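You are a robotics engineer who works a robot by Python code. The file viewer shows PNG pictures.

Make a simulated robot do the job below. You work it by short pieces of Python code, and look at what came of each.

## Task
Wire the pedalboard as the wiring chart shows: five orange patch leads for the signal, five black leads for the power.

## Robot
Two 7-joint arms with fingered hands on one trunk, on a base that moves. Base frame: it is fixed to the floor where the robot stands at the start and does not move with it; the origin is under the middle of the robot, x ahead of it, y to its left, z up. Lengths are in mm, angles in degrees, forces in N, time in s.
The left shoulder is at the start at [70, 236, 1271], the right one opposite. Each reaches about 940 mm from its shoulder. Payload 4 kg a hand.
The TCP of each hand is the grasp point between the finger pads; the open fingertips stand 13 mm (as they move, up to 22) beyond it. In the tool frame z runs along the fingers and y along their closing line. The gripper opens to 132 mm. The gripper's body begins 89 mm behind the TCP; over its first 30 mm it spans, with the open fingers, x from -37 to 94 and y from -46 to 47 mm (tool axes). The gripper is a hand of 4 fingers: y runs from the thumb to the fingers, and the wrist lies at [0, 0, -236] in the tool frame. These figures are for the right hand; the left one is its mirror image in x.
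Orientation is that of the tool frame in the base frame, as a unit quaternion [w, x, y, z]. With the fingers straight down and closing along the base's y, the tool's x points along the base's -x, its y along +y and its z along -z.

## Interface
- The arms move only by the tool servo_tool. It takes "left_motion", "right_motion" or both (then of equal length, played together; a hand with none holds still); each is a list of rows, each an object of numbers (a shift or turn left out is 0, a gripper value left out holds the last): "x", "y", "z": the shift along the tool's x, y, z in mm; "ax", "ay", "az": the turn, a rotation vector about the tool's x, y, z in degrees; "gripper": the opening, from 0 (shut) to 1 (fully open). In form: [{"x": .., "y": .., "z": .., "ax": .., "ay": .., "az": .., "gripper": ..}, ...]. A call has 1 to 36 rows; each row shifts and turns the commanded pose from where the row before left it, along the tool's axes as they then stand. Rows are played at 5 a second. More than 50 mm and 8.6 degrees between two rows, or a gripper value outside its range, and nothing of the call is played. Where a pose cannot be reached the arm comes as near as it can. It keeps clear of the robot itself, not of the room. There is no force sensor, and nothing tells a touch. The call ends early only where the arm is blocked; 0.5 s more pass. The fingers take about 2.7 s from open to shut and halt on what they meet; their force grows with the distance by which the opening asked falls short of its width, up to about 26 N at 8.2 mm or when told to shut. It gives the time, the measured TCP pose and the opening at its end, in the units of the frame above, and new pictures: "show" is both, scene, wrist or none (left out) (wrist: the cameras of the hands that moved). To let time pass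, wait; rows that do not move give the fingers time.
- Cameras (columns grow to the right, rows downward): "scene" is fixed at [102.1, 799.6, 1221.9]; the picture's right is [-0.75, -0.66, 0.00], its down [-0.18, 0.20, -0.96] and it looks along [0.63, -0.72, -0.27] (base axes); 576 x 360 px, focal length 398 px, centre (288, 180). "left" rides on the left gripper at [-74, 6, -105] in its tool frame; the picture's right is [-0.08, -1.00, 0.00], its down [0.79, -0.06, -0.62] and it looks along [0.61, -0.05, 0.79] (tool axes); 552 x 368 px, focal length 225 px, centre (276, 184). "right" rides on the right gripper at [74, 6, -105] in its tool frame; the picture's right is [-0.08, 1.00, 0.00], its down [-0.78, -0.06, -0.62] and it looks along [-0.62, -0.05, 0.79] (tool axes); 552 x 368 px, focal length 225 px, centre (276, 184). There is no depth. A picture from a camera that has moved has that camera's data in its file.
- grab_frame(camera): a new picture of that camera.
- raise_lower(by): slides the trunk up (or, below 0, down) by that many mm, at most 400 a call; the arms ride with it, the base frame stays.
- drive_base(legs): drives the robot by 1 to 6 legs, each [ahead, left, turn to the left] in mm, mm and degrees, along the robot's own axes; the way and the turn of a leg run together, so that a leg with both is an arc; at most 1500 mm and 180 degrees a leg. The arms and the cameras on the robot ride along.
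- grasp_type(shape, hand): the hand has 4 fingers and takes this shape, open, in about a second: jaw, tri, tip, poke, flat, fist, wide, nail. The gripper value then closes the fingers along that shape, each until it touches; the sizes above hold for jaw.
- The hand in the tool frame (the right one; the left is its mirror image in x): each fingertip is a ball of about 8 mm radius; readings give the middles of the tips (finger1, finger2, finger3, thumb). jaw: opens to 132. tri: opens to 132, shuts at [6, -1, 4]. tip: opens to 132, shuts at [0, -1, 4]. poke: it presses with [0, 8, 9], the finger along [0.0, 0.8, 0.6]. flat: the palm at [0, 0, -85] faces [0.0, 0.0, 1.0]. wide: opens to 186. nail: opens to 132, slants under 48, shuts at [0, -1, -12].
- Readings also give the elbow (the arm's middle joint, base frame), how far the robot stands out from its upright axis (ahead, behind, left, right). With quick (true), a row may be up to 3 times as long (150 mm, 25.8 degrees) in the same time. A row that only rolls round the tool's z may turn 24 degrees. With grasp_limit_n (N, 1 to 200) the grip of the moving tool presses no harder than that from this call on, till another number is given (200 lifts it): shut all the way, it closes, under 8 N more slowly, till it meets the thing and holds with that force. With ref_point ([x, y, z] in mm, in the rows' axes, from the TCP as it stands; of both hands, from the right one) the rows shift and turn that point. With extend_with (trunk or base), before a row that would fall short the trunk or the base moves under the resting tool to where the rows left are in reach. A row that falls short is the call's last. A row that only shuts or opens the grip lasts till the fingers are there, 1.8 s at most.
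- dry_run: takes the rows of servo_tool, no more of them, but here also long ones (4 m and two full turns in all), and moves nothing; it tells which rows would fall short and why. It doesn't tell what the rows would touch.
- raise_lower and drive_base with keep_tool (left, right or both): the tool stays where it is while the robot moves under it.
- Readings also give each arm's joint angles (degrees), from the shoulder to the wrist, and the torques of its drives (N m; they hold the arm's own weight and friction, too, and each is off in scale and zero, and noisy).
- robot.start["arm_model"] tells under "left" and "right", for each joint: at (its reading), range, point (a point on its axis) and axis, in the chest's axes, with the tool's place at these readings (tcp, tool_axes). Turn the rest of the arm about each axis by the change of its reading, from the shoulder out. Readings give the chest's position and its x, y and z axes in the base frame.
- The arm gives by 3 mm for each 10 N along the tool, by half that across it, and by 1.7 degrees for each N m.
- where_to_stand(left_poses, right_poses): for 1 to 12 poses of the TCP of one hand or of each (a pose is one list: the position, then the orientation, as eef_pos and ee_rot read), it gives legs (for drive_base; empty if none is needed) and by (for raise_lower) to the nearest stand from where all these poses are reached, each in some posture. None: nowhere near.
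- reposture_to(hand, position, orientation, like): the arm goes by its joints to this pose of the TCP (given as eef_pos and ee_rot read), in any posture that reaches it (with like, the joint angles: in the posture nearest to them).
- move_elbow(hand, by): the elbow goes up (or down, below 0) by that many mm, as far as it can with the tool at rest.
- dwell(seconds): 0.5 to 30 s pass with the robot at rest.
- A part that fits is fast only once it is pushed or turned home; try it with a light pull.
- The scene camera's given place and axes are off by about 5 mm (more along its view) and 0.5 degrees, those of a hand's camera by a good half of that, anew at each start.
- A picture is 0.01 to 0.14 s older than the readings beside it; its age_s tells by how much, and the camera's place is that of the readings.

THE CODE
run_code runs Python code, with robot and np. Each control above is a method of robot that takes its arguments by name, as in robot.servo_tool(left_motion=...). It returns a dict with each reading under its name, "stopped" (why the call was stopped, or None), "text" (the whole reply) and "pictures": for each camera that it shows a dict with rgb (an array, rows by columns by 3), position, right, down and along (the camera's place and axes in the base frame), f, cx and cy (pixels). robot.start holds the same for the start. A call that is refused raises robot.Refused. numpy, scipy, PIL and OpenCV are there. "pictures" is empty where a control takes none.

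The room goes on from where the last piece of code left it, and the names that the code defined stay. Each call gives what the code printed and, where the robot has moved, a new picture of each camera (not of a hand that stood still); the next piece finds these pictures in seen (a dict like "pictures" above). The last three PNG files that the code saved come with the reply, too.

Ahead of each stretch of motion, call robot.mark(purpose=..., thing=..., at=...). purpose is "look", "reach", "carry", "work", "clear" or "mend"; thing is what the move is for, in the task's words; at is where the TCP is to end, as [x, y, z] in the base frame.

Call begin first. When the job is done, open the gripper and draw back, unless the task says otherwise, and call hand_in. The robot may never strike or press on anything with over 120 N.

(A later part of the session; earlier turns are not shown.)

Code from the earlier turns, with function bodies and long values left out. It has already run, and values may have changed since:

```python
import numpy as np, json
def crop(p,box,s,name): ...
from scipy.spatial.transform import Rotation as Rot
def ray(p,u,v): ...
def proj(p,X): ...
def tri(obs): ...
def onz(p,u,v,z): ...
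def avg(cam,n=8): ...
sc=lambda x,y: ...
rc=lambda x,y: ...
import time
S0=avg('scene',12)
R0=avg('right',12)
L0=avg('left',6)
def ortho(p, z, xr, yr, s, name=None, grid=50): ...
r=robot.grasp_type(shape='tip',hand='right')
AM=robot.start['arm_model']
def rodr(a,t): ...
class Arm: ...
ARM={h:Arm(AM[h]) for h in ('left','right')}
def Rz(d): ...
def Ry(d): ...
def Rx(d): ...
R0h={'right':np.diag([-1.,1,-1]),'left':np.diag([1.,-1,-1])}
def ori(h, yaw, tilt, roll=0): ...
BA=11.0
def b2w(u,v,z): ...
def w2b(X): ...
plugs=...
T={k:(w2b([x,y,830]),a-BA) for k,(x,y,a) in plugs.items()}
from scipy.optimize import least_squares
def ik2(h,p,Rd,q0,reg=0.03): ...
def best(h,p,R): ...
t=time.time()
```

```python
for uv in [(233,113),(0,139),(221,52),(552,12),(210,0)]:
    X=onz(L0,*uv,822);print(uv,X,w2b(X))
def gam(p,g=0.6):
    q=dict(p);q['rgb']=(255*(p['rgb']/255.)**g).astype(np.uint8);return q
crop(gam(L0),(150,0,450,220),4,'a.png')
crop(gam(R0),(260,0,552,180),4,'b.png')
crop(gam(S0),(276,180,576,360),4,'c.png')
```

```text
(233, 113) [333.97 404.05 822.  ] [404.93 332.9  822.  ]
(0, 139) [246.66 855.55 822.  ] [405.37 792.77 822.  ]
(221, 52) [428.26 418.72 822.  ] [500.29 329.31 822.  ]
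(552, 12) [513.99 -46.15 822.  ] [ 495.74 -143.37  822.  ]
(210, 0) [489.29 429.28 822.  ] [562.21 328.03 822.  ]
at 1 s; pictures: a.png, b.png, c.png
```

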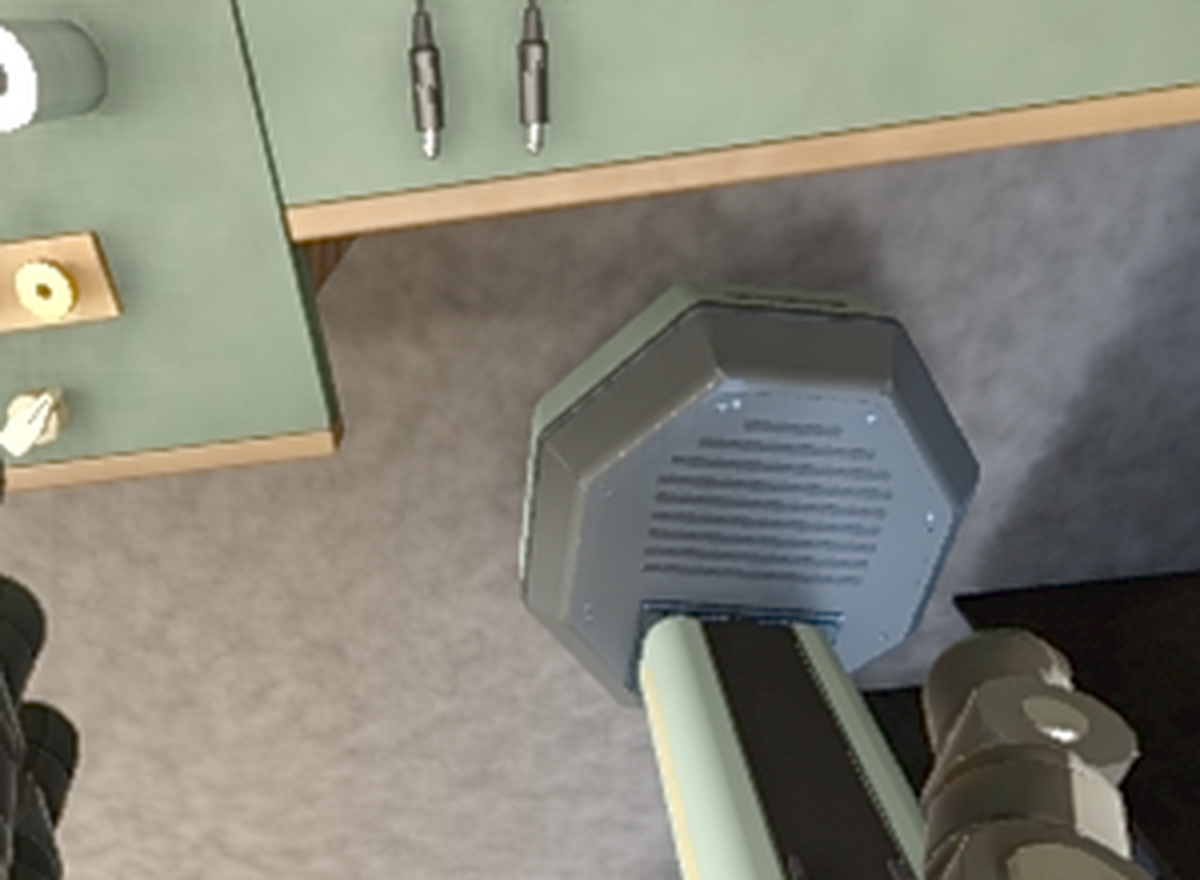

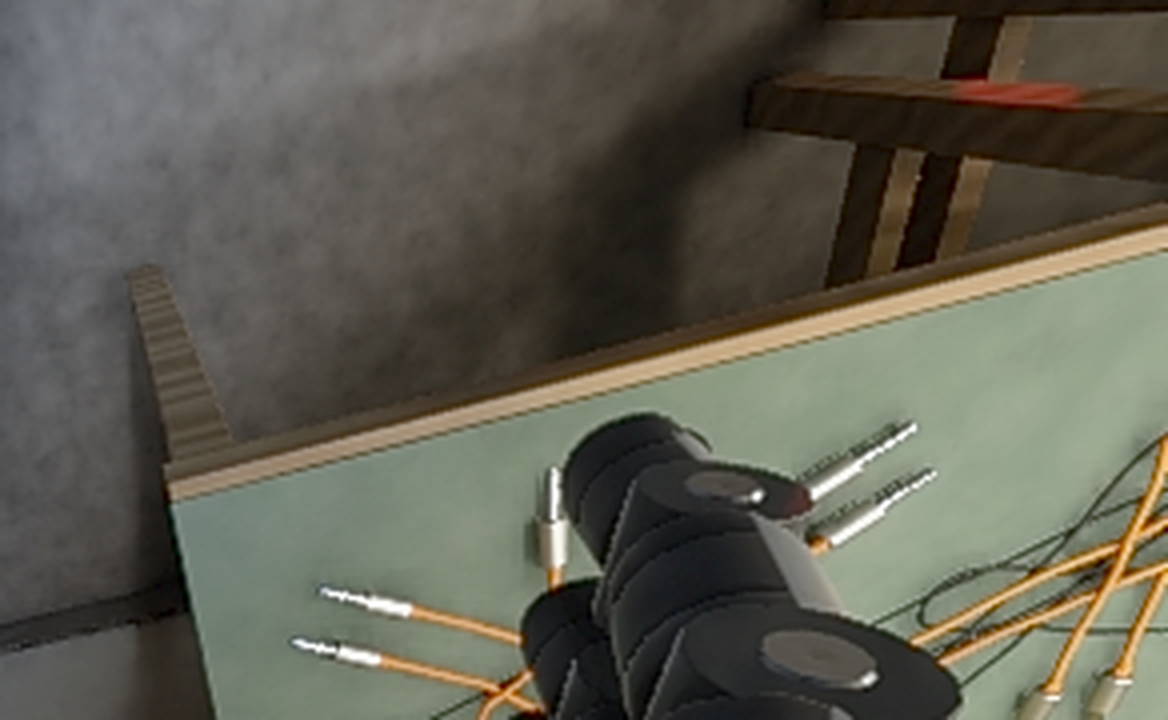

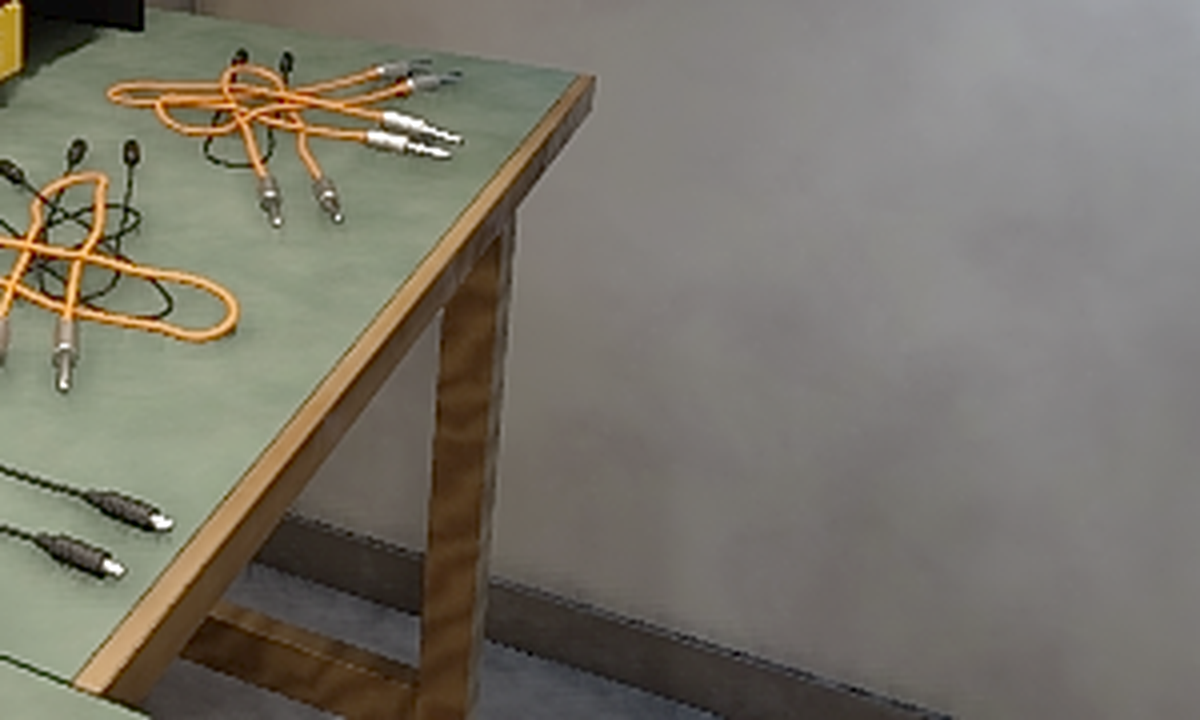

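```python
for uv in [(447.5,25),(296,67)]:
    print(w2b(onz(R0,*uv,0)))
for (bu,bv,hd,cz) in [(160,110,15,1400),(160,110,25,1400),(170,80,20,1420)]:
    h='right'
    print(bu,bv,hd,cz,h)
    out=[]
    for k,(p,a) in T.items():
        b=best(h,Rz(-hd)@(p-np.array([bu,bv,cz])),ori(h,a-hd,30))
        out.append((k,None if b is None else round(b[1])))
    print(out)
```

```text
[551.94 276.87   0.  ]
[ 537.3  -455.06    0.  ]
160 110 15 1400 right
[('K0', 22), ('O1', 52), ('O2', 34), ('K1', 44), ('K2', 38), ('K3', 23), ('O3', 33), ('O4', 18), ('O5', 17), ('K4', 43), ('dly', 34), ('tun', 41), ('fuz', 46), ('amp', 50), ('bA', 44), ('bF', 50)]
160 110 25 1400 right
[('K0', 25), ('O1', 50), ('O2', 37), ('K1', 51), ('K2', 37), ('K3', 23), ('O3', 41), ('O4', 19), ('O5', 19), ('K4', 33), ('dly', 37), ('tun', 39), ('fuz', 43), ('amp', 54), ('bA', 44), ('bF', 45)]
170 80 20 1420 right
[('K0', 23), ('O1', 55), ('O2', 36), ('K1', 50), ('K2', 39), ('K3', 24), ('O3', 38), ('O4', 20), ('O5', 18), ('K4', 42), ('dly', 35), ('tun', 43), ('fuz', 45), ('amp', 57), ('bA', 46), ('bF', 48)]
at 1 s; pictures: none, as the robot has not moved
```

```python
robot.mark(purpose='reach',thing='leads and pedalboard',at=[753,-38,1340])
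r=robot.raise_lower(by=140);print(r['stopped'])
r=robot.drive_base(legs=[[178,67,31]]);print(r['text'])
LAST=r
```

```text
None
clock: 5.8
left_eef_pos: [320.7, 614.5, 1251.8]
left_ee_rot: [-0.001, -0.277, 0.961, -0.001]
left_gripper_width: 131.8
left_shape: jaw
left_fingertips: [[-22.8, 74.3, 4.7], [0.2, 73.8, 5.2], [22.9, 73.9, 5.0], [-0.4, -76.2, 3.9]]
left_joint angles: [-14.7, 133.9, 22.2, 126.7, -63.0, 33.7, -120.3]
left_joint torques: [11.7, 8.45, 5.31, -3.93, -0.11, -0.11, -0.03]
left_elbow: [31.0, 603.2, 1641.6]
right_eef_pos: [752.0, -24.0, 1339.7]
right_ee_rot: [-0.002, -0.276, 0.961, 0.0]
right_gripper_width: 132.0
right_shape: tip
right_fingertips: [[22.4, 101.7, -11.5], [-0.1, 74.3, 5.4], [-22.8, 101.9, -11.5], [-0.6, -75.9, 4.0]]
right_joint angles: [-7.7, 138.1, 11.8, 105.8, -73.7, 45.3, 31.3]
right_joint torques: [10.99, 12.08, 5.79, -5.04, -0.11, -0.01, 0.1]
right_elbow: [507.1, -208.2, 1664.7]
trunk travel left (down, up): [-889.0, 51.0]
robot x, y, heading: [149.3, 110.7, 31.9]
stands out: [514.0, 288.0, 562.0, 543.0]
chest position: [151.9, 115.8, 1408.9]
chest axes: [[0.8477, 0.5304, -0.0036], [-0.5304, 0.8477, -0.0004], [0.0028, 0.0023, 1.0]]
at 6 s; pictures: scene, right, left
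```

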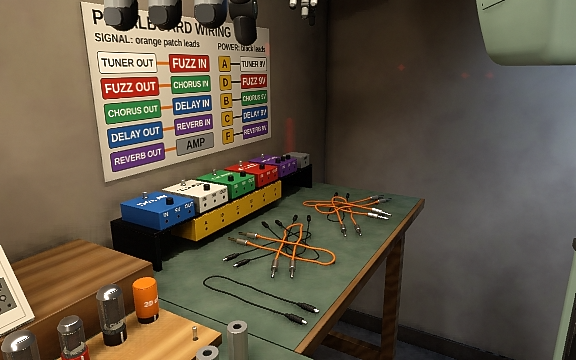

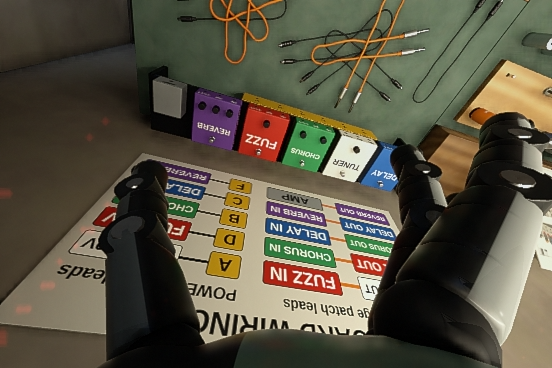

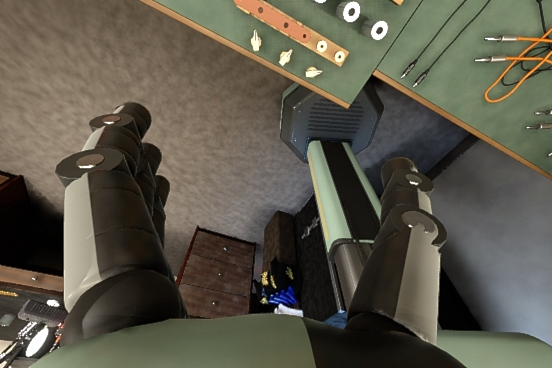

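```python
R1=avg('right',6);S1=avg('scene',6);L1=avg('left',4)
def rot180(p):
    q=dict(p);q['rgb']=np.ascontiguousarray(p['rgb'][::-1,::-1]);q['right']=-p['right'];q['down']=-p['down'];return q
R1r=rot180(R1)
crop(gam(R1r,.8),(90,160,430,368),4,'a.png')
ortho(gam(R1,.8),822,(450,1050),(-400,500),1.5,'b.png')
crop(gam(S1,.8),(200,140,330,250),9,'c.png')
```

```text
at 6 s; pictures: a.png, b.png, c.png
```

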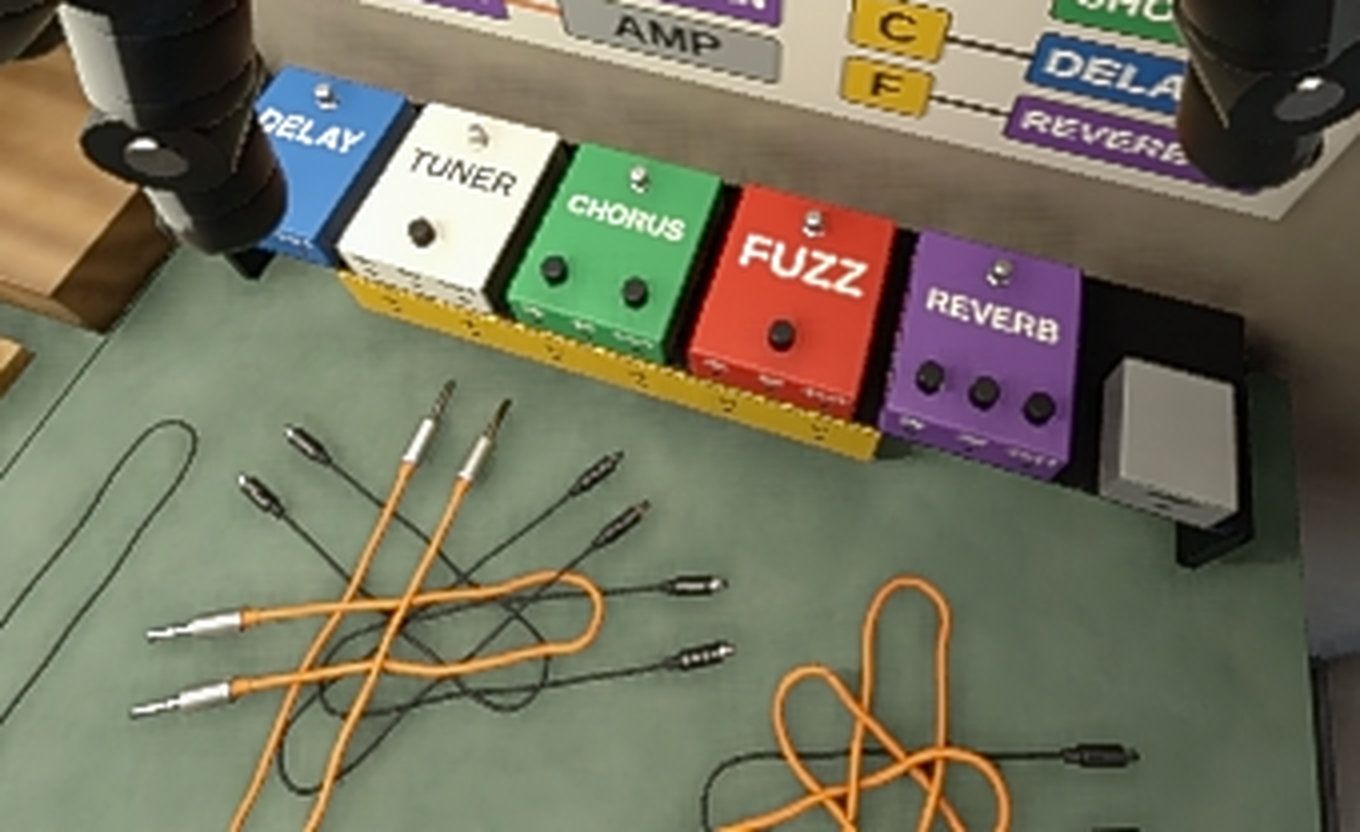

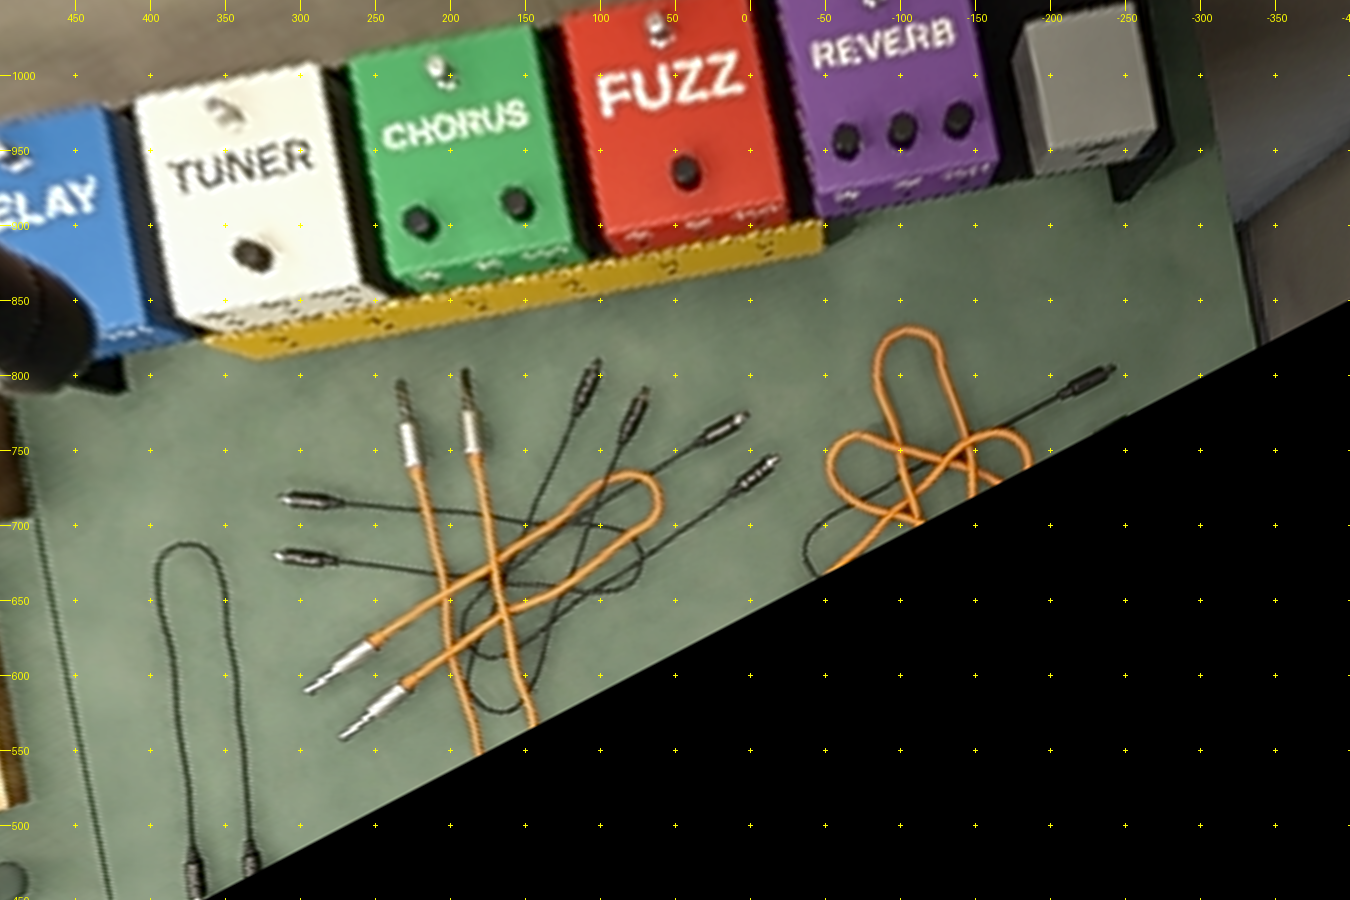

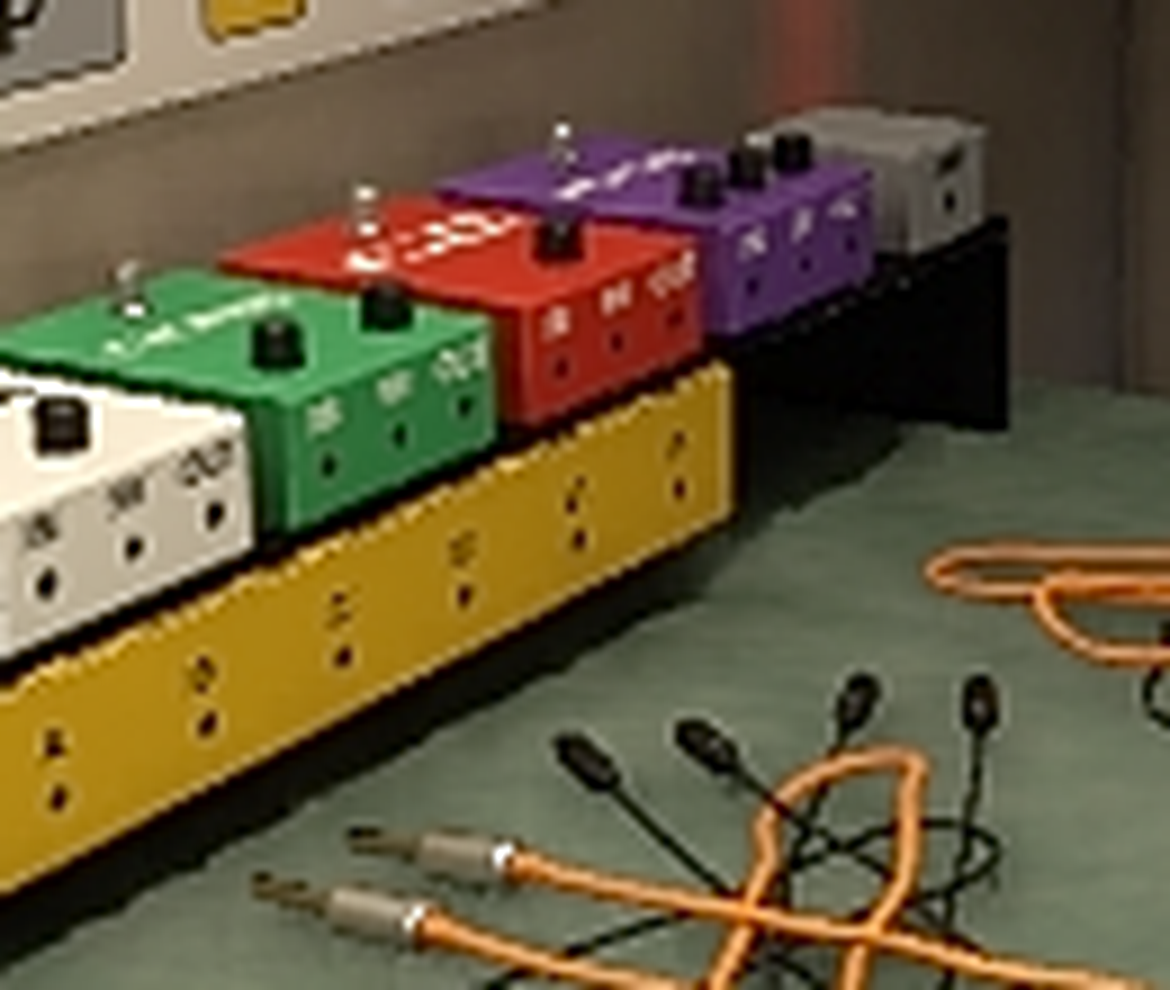

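```python
a=lambda x,y:(R1r,90+x/4,160+y/4)
c=lambda x,y:(S1,200+x/9,140+y/9)
for n,p,q in [('A',(389,311),(58,797)),('2',(471,333),(207,722)),('3',(555,357),(343,656)),('4',(639,381),(463,595)),('5',(727,406),(578,540)),('6',(819,432),(680,488)),
  ('brick BR',(872,461),(732,515)),('brick TR',(882,435),(732,362)),('green TL',(507,290),(285,400)),('green TR',(668,333),(495,318)),('red TL',(692,337),(522,305)),('red TR',(860,384),(700,235)),('amp TR',(1237,488),(985,130)),('leg',(1192,568),(1006,430)),('tipO1a',(452,380),(252,882)),('tipO1b',(509,399),(350,836)),('fuzzknob',(782,335),(560,222))]:
    X,e=tri([a(*p),c(*q)]);print(n,w2b(X),e)
```

```text
A [845.42 122.72 867.72] [0.7, 0.7]
2 [847.12  61.38 867.23] [0.9, 0.9]
3 [847.98   0.12 866.48] [1.1, 1.1]
4 [848.57 -59.41 866.69] [1.3, 1.3]
5 [ 848.57 -119.94  866.76] [2.2, 2.2]
6 [ 849.21 -180.67  867.02] [2.4, 2.4]
brick BR [ 849.29 -216.63  847.05] [0.7, 0.7]
brick TR [ 848.96 -216.62  900.58] [0.7, 0.7]
green TL [851.53  18.4  946.95] [2.0, 2.0]
green TR [853.16 -83.79 946.62] [2.6, 2.6]
red TL [854.02 -98.41 947.41] [3.1, 3.1]
red TR [ 853.4  -198.08  948.51] [4.1, 4.1]
amp TR [ 855.27 -400.23  945.99] [5.6, 5.6]
leg [ 850.35 -422.05  823.39] [1.0, 1.0]
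tipO1a [823.86  73.81 830.36] [1.0, 1.0]
tipO1b [823.8   30.85 827.7 ] [1.0, 1.0]
fuzzknob [ 868.58 -147.4   959.86] [0.6, 0.6]
at 6 s; pictures: none, as the robot has not moved
```

```python
from scipy.spatial.transform import Slerp
RB=Rz(BA)
def q2R(q):return Rot.from_quat([q[1],q[2],q[3],q[0]]).as_matrix()
def R2q(R):
    q=Rot.from_matrix(R).as_quat();return [q[3],q[0],q[1],q[2]]
def meas(r=None,h='right'):
    r=r or LAST
    return w2b(r[h+'_eef_pos']),RB.T@q2R(r[h+'_ee_rot'])
def ypr(R,h='right'):
    M=R@R0h[h].T   # Rz(yaw)Rx(roll)Ry(-tilt)
    e=Rot.from_matrix(M).as_euler('ZXY',degrees=True);return np.array([e[0],-e[2],e[1]])
def bcam(p):
    q=dict(p)
    for k in('position','right','down','along'):q[k]=w2b(p[k])
    return q
def dense(keys,n=400,blend=0.0):
    # keys: list of (pos, (yaw,tilt,roll)); returns finely sampled path with rounded corners
    K=np.array([np.r_[k[0],k[1]] for k in keys],float)
    seg=np.maximum(np.linalg.norm(np.diff(K[:,:3],axis=0),axis=1),np.linalg.norm(np.diff(K[:,3:],axis=0),axis=1)*5.5)+1e-6
    s=np.r_[0,np.cumsum(seg)];t=np.linspace(0,s[-1],n)
    P=np.stack([np.interp(t,s,K[:,i]) for i in range(6)],1)
    if blend>0 and len(keys)>2:
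        w=int(min(blend,seg[0],seg[-1])/s[-1]*n)
        if w>0:
            E=np.vstack([2*P[0]-P[w:0:-1],P,2*P[-1]-P[-2:-w-2:-1]])
            k=np.ones(2*w+1)/(2*w+1)
            P=np.stack([np.convolve(E[:,i],k,'valid') for i in range(6)],1)
    return P
def plan(keys,step=40,blend=30,start=None,h='right',g=None,gspan=(0,1),ease=True,n=None):
    p0,Rs=start if start is not None else meas(h=h)
    e0=ypr(Rs,h);e0[0]+=360*round((YAW[h]-e0[0])/360)
    P=dense([(p0,e0)]+list(keys),blend=blend)
    d=np.maximum(np.linalg.norm(np.diff(P[:,:3],axis=0),axis=1),np.linalg.norm(np.diff(P[:,3:],axis=0),axis=1)*5.5)
    s=np.r_[0,np.cumsum(d)]
    if n is None:
        n=max(1,int(np.ceil(s[-1]/step)))
        if ease and n>1:n+=2
    w=np.ones(n)
    if ease and n>=4:w[0]=.4;w[1]=.8;w[-2]=.65;w[-1]=.25
    elif ease and n==3:w[:]=[.7,1,.5]
    tt=np.cumsum(w)/w.sum()*s[-1]
    rows=[];p,R=p0,Rs
    g0=GR[h]
    for j,t in enumerate(tt):
        v=np.array([np.interp(t,s,P[:,i]) for i in range(6)])
        Rn=ori(h,*v[3:]);dp=R.T@(v[:3]-p);rv=np.degrees(Rot.from_matrix(R.T@Rn).as_rotvec())
        row=dict(x=float(dp[0]),y=float(dp[1]),z=float(dp[2]),ax=float(rv[0]),ay=float(rv[1]),az=float(rv[2]))
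        if g is not None:
            f=np.clip(((j+1)/n-gspan[0])/(gspan[1]-gspan[0]),0,1)
            if f>0:row['gripper']=float(g0+(g-g0)*f)
        rows.append(row);p,R=v[:3],Rn
    return rows,(p,R),P[-1,3]
YAW={'right':21.,'left':200.};GR={'right':1.,'left':1.}
def status(r=None,h='right'):
    r=r or LAST;p,R=meas(r,h)
    print('t',r['clock'],'stop',r['stopped'],'| pos',p,'ypr',ypr(R,h),'w',r[h+'_gripper_width'],'| q',r[h+'_joint angles'],'chest z',r['chest position'][2])
def send(rows,h='right',**kw):
    global LAST
    for i in range(0,len(rows),36):
        r=robot.servo_tool(**{h+'_motion':rows[i:i+36]},**kw);LAST=r
        for x in rows[i:i+36]:
            if 'gripper' in x:GR[h]=x['gripper']
        if r['stopped']:print('STOPPED',r['stopped']);break
    y=ypr(meas(h=h)[1],h)[0];YAW[h]=y+360*round((YAW[h]-y)/360)
    return r
def dry(keys,h='right',**kw):
    rows,end,y=plan(keys,h=h,**kw)
    r=robot.dry_run(**{h+'_motion':rows[:36]});print(len(rows),'rows:',r['text']);return r
def go(keys,purpose,thing,h='right',sk={},**kw):
    global CMD
    rows,end,y=plan(keys,h=h,**kw)
    robot.mark(purpose=purpose,thing=thing,at=[round(float(x),1) for x in RB@end[0]])
    YAW[h]=y
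    r=send(rows,h,**sk);CMD=end;status(r,h);return r
status()
r=dry([((690,-100,965),(0,30,0))]);print(r.keys())
```

```text
t 5.8 stop None | pos [ 733.6  -167.05 1339.7 ] ypr [21.05 -0.22  0.06] w 132.0 | q [-7.7, 138.1, 11.8, 105.8, -73.7, 45.3, 31.3] chest z 1408.9
12 rows: every row is in reach
right fingertips at the last pose, as now bent (base frame): [[651.0, 127.0, 964.0], [684.0, 105.0, 961.0], [690.0, 135.0, 987.0], [712.0, -42.0, 962.0]]
dict_keys(['stopped', 'text', 'every row is in reach', 'right fingertips at the last pose, as now bent (base frame)', 'pictures'])
at 6 s; pictures: scene
```

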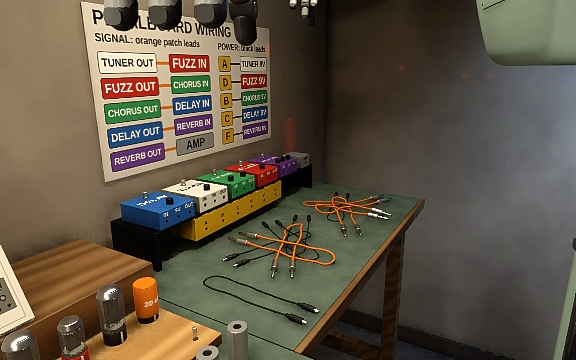

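```python
r=go([((690,-100,965),(0,30,0))],'look','socket labels of the power supply and pedals')
def snap(cam='right',n=4):
    p=bcam(avg(cam,n))
    return rot180(p) if cam=='right' else p
V={}
V['look1']=p=snap(n=6)
crop(gam(p,.8),(0,0,552,368),2.6,'a.png')
crop(gam(p,.8),(150,140,420,330),5,'b.png')
```

```text
t 8.6 stop None | pos [ 691.09 -101.73  966.6 ] ypr [ 0.05 30.17 -0.01] w 132.0 | q [-65.8, 126.8, 15.6, 131.5, -28.5, -49.3, 74.7] chest z 1406.6
at 9 s; pictures: scene, right, a.png, b.png
```

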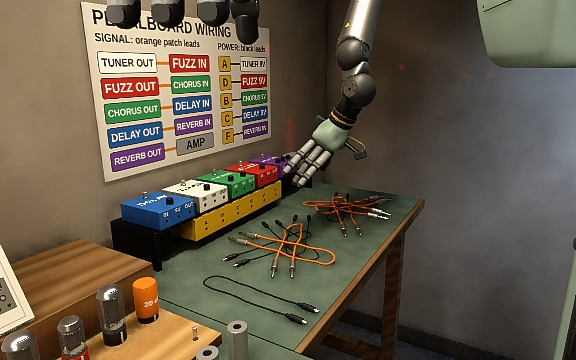

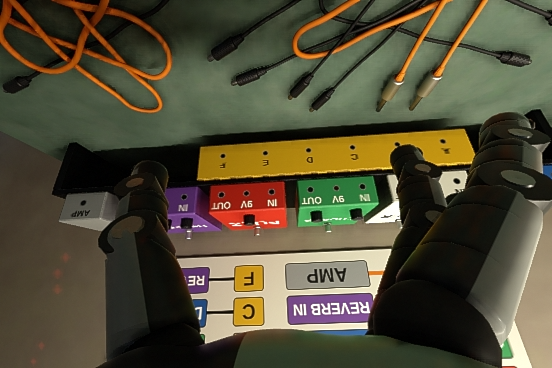

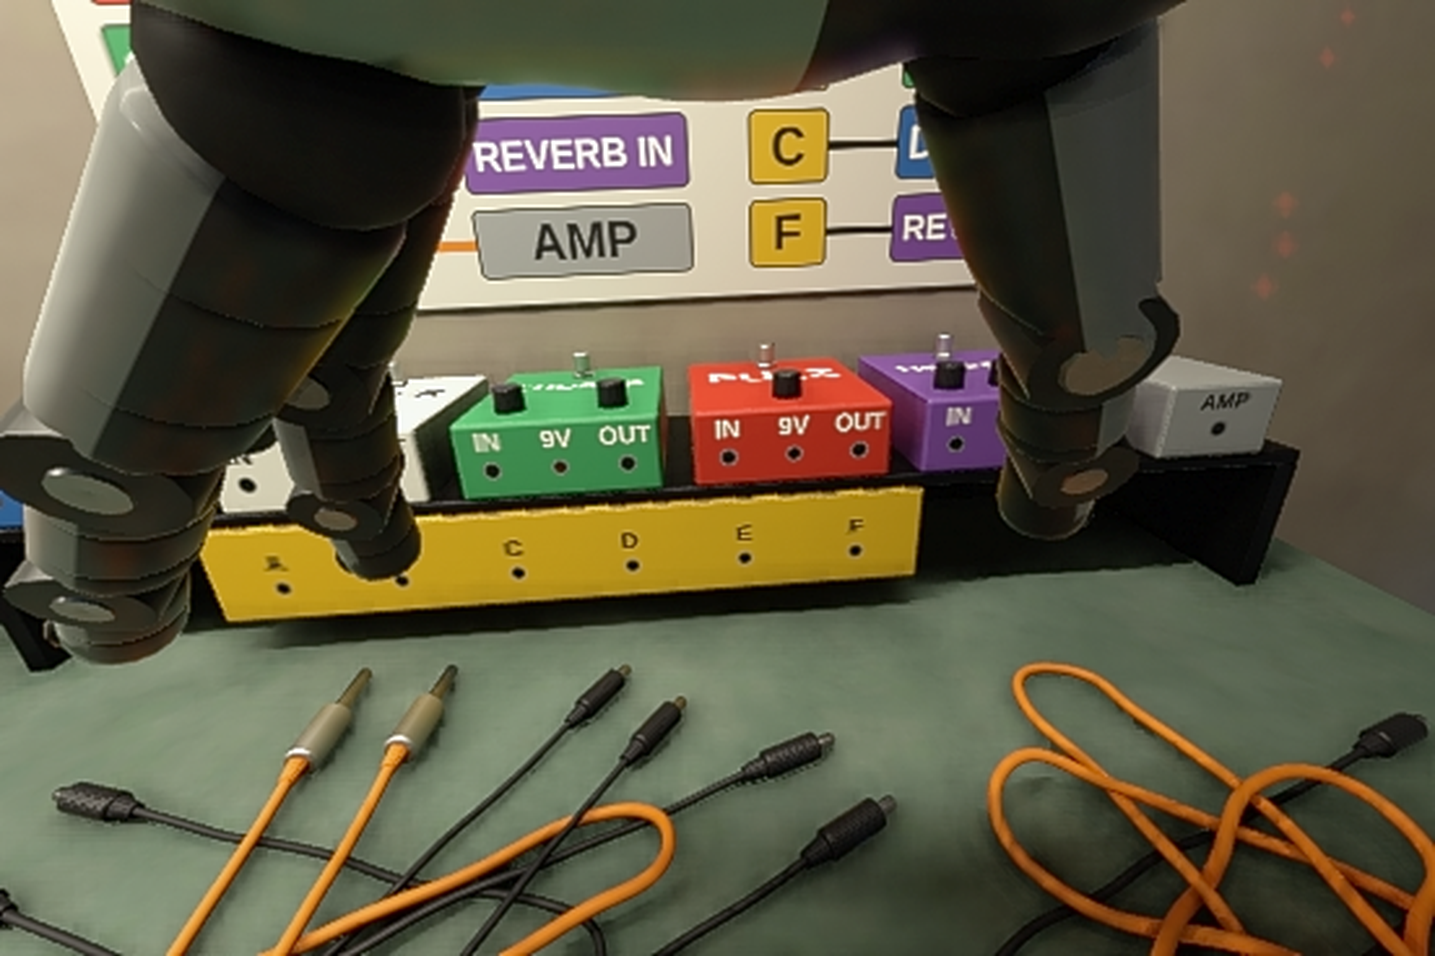

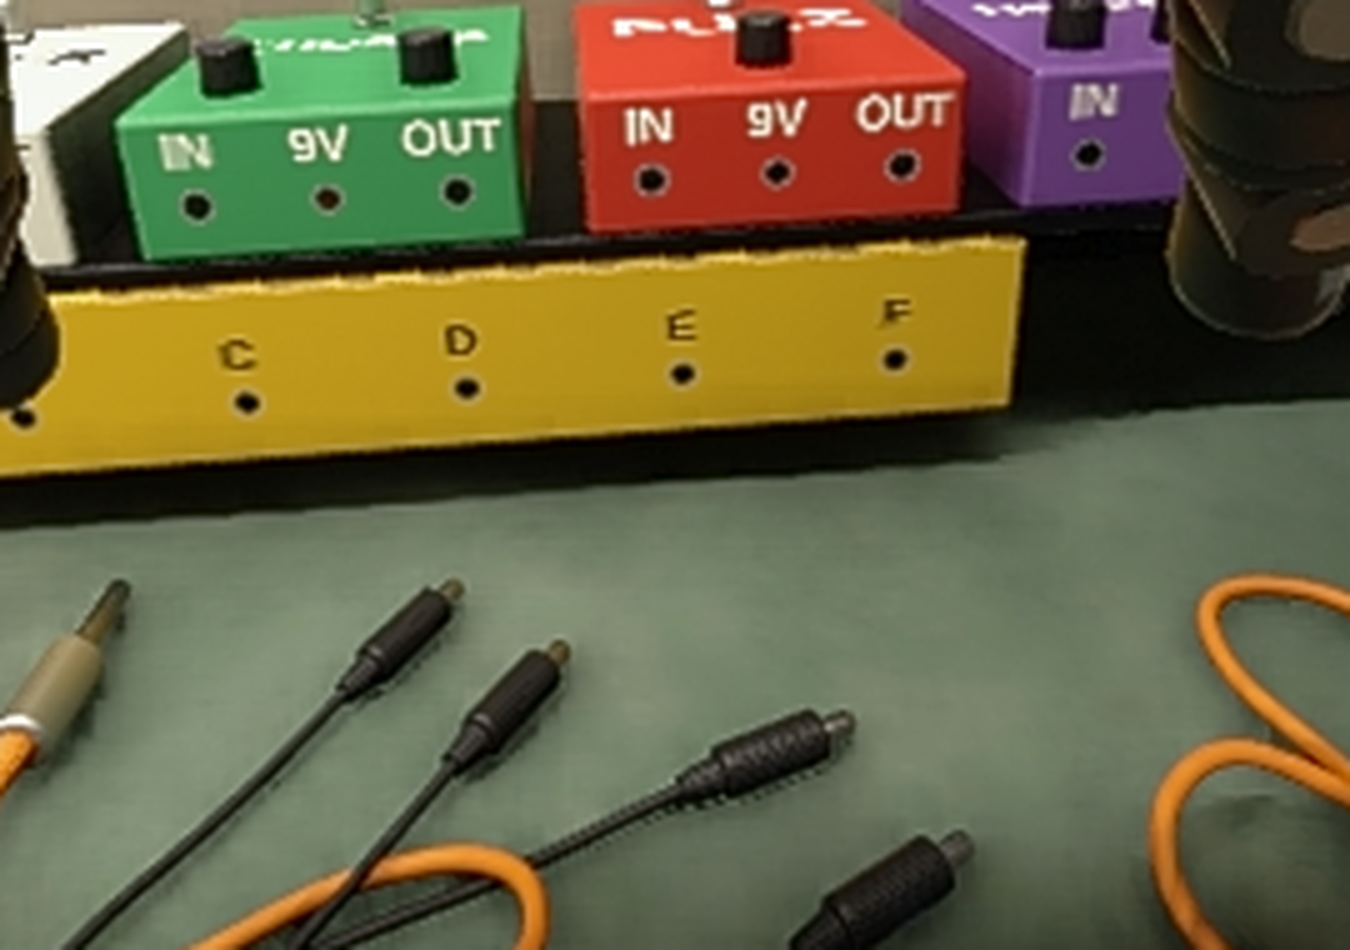

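```python
def onu(p,x,y,u):
    o,d=ray(p,x,y);return o+d*(u-o[0])/d[0]
def hole(p,uv,r=4.0,it=3):
    # subpixel centre of a dark hole near uv (continuous px)
    g=p['rgb'].astype(float).max(2);uv=np.array(uv,float)
    for k in range(it):
        x0,y0=int(uv[0]-r-1),int(uv[1]-r-1);n=int(2*r+4)
        W=g[y0:y0+n,x0:x0+n];yy,xx=np.mgrid[y0:y0+n,x0:x0+n]+.5
        m=np.hypot(xx-uv[0],yy-uv[1])<=r
        lo=W[m].min();hi=np.percentile(W[m],75)
        w=np.clip((lo+.8*(hi-lo)-W)/(.6*(hi-lo)),0,1)*m
        uv=np.array([(w*xx).sum(),(w*yy).sum()])/w.sum()
    return uv,2*np.sqrt(w.sum()/np.pi)
p=V['look1']
H1={'A':(283,588),'C':(517,573),'D':(633,565),'E':(744,557),'F':(854,550),'tunI':(247,485),'choI':(491,470),'cho9':(559,466),'choO':(628,463),'fuzI':(728,457),'fuz9':(794,453),'fuzO':(859,450),'revI':(955,443),'amp':(1217,428)}
OBS=[]
for k,(x,y) in H1.items():
    uv,dia=hole(p,(x/2.6,y/2.6));X=onu(p,*uv,849 if len(k)==1 else 853)
    OBS.append(('look1',k,uv))
    print(k,uv,X,'dia mm',round(dia*((X-p['position'])@p['along'])/p['f'],1))
ortho(gam(p,.7),827,(680,850),(-180,110),5,'a.png',grid=10)
print(LAST['right_elbow'],w2b(LAST['right_elbow']))
```

```text
A [109.08 226.62] [849.   119.07 861.91] dia mm 5.9
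C [199.46 220.61] [849.    -1.67 861.85] dia mm 5.7
D [243.44 217.75] [849.   -62.1  861.72] dia mm 5.8
E [286.61 214.85] [ 849.   -122.55  861.72] dia mm 5.7
F [329.05 211.99] [ 849.   -183.09  861.76] dia mm 5.8
tunI [ 95.13 186.8 ] [853.   121.36 918.84] dia mm 7.1
choI [189.45 181.35] [853.     2.92 918.76] dia mm 6.5
cho9 [215.65 179.88] [853.   -30.83 918.66] dia mm 5.7
choO [241.54 178.38] [853.   -64.55 918.64] dia mm 6.5
fuzI [280.3  176.05] [ 853.   -115.74  918.73] dia mm 6.2
fuz9 [305.55 174.55] [ 853.   -149.54  918.76] dia mm 5.5
fuzO [330.54 173.12] [ 853.   -183.37  918.72] dia mm 6.3
revI [367.82 170.89] [ 853.   -234.51  918.78] dia mm 6.1
amp [468.65 165.05] [ 853.   -377.13  918.7 ] dia mm 6.9
[654.6, -172.9, 1465.7] [ 609.58 -294.63 1465.7 ]
at 9 s; pictures: a.png
```

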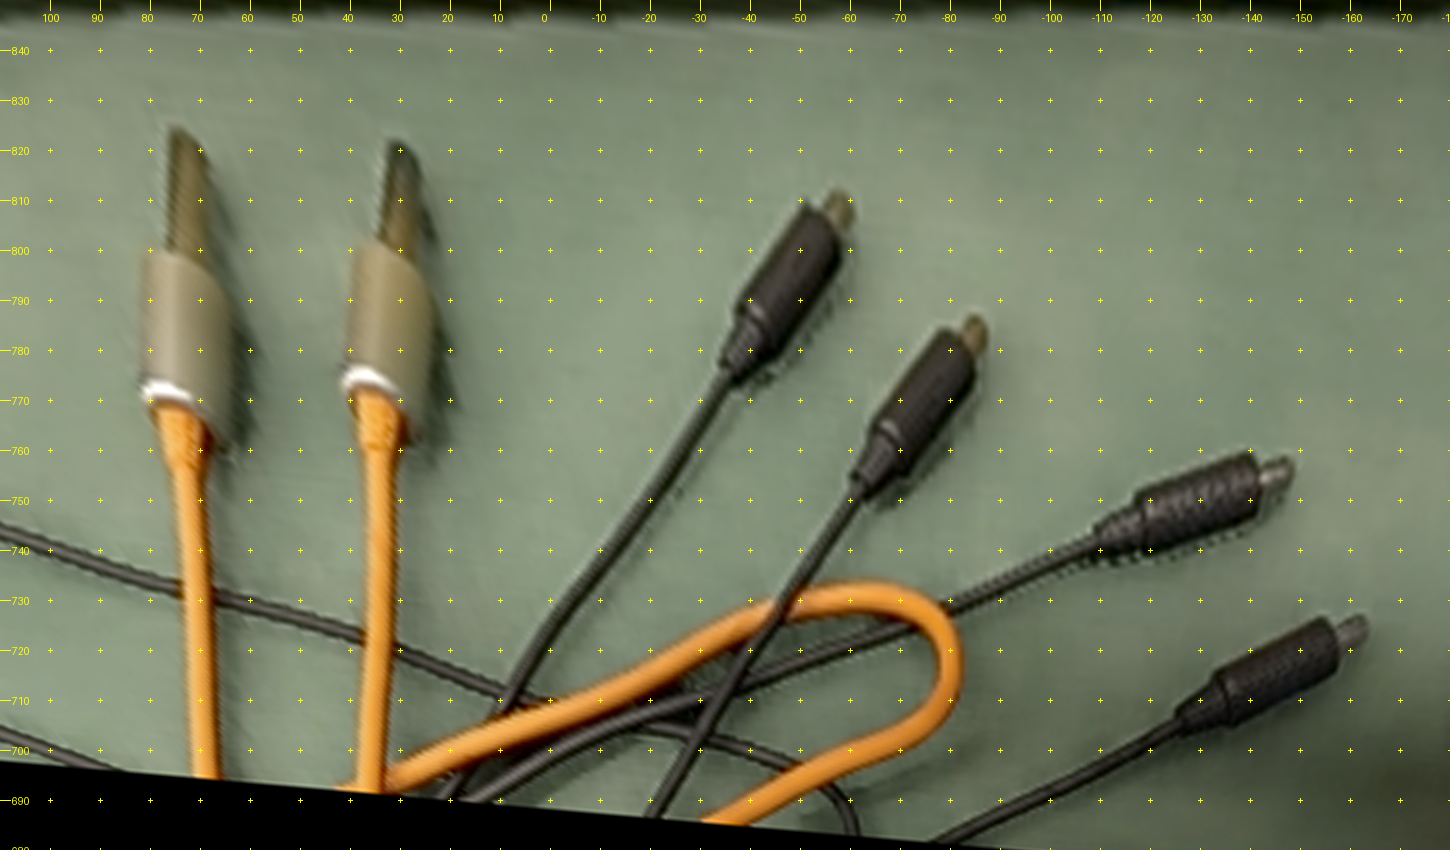

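```python
def chest(r=None):
    r=r or LAST
    return w2b(r['chest position']),RB.T@np.array(r['chest axes']).T
def tochest(p,R,dz=0):
    c,C=chest();return C.T@(np.array(p,float)-c-[0,0,dz]),C.T@R
def best2(h,p,R,branch,dz=0):
    pc,Rc=tochest(p,R,dz);b=None
    seeds={'hi':[[-20,130,15,110,a,b_,c] for a,b_,c in [(-40,-45,70),(-60,40,30),(0,50,-120),(0,-50,-120),(0,50,150)]],
           'lo':[[45,40,-60,90,a,b_,c] for a,b_,c in [(-45,-45,0),(-55,15,-90),(0,50,-150),(0,-80,20),(0,50,150)]]}[branch]
    for q0 in seeds:
        q,e,m,el=ik2(h,pc,Rc,np.array(q0,float))
        if e<2 and (q[1]>90)==(branch=='hi') and (b is None or m>b[1]):b=(q,m,el)
    return b
for br,dz in [('hi',0),('hi',-200),('lo',0)]:
    print(br,dz,[(k,None if b is None else round(b[1])) for k,(p,a) in T.items() for b in [best2('right',p,ori('right',a,35),br,dz)]])
for pp,e in [((640,-250,1060),(-45,25,0)),((720,-340,900),(-71,35,0)),((720,-372,835),(-71,35,0)),((820,-183,865),(0,35,10))]:
    b=best2('right',pp,ori('right',*e),'lo');print(pp,b[0].round(),b[1])
```

```text
hi 0 [('K0', None), ('O1', None), ('O2', None), ('K1', None), ('K2', None), ('K3', None), ('O3', None), ('O4', None), ('O5', None), ('K4', None), ('dly', None), ('tun', None), ('fuz', None), ('amp', 6), ('bA', None), ('bF', None)]
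hi -200 [('K0', None), ('O1', None), ('O2', 1), ('K1', 0), ('K2', None), ('K3', None), ('O3', 27), ('O4', 20), ('O5', 0), ('K4', 22), ('dly', None), ('tun', 0), ('fuz', 23), ('amp', 36), ('bA', None), ('bF', 21)]
lo 0 [('K0', 24), ('O1', 53), ('O2', 40), ('K1', 51), ('K2', 35), ('K3', 20), ('O3', 38), ('O4', 18), ('O5', 15), ('K4', 30), ('dly', 40), ('tun', 45), ('fuz', 42), ('amp', 53), ('bA', 48), ('bF', 44)]
(640, -250, 1060) [ -23.   20.   23.  141.   18. -111.  -51.] 2.878513507578475
(720, -340, 900) [-16.  32.  16. 102. -27. -90.  22.] 25.097924279176894
(720, -372, 835) [ -7.  55. -11.  86. -56. -68.  73.] 28.08880134022418
(820, -183, 865) [-11.  58. -13.  95. -24. -30.  -1.] 49.030222329268256
at 9 s; pictures: none, as the robot has not moved
```

```python
dry([((630,-210,1080),(0,0,0))])
r=go([((630,-210,1080),(0,0,0))],'reach','black lead in the right heap')
V['top1']=p=snap(n=4)
ortho(gam(p,.75),828,(480,870),(-480,280),1.9,'a.png')
ortho(gam(p,.75),830,(530,830),(-440,-80),3.6,'b.png')
```

```text
7 rows: every row is in reach
right fingertips at the last pose, as now bent (base frame): [[615.0, 10.0, 1091.0], [642.0, -13.0, 1074.0], [660.0, 18.0, 1091.0], [671.0, -161.0, 1075.0]]
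t 11.0 stop None | pos [ 625.47 -210.82 1077.9 ] ypr [-0.09 -0.11  0.01] w 132.0 | q [-10.0, 122.3, -18.7, 132.6, -47.4, 5.5, 63.2] chest z 1409.0
at 11 s; pictures: scene, right, a.png, b.png
```

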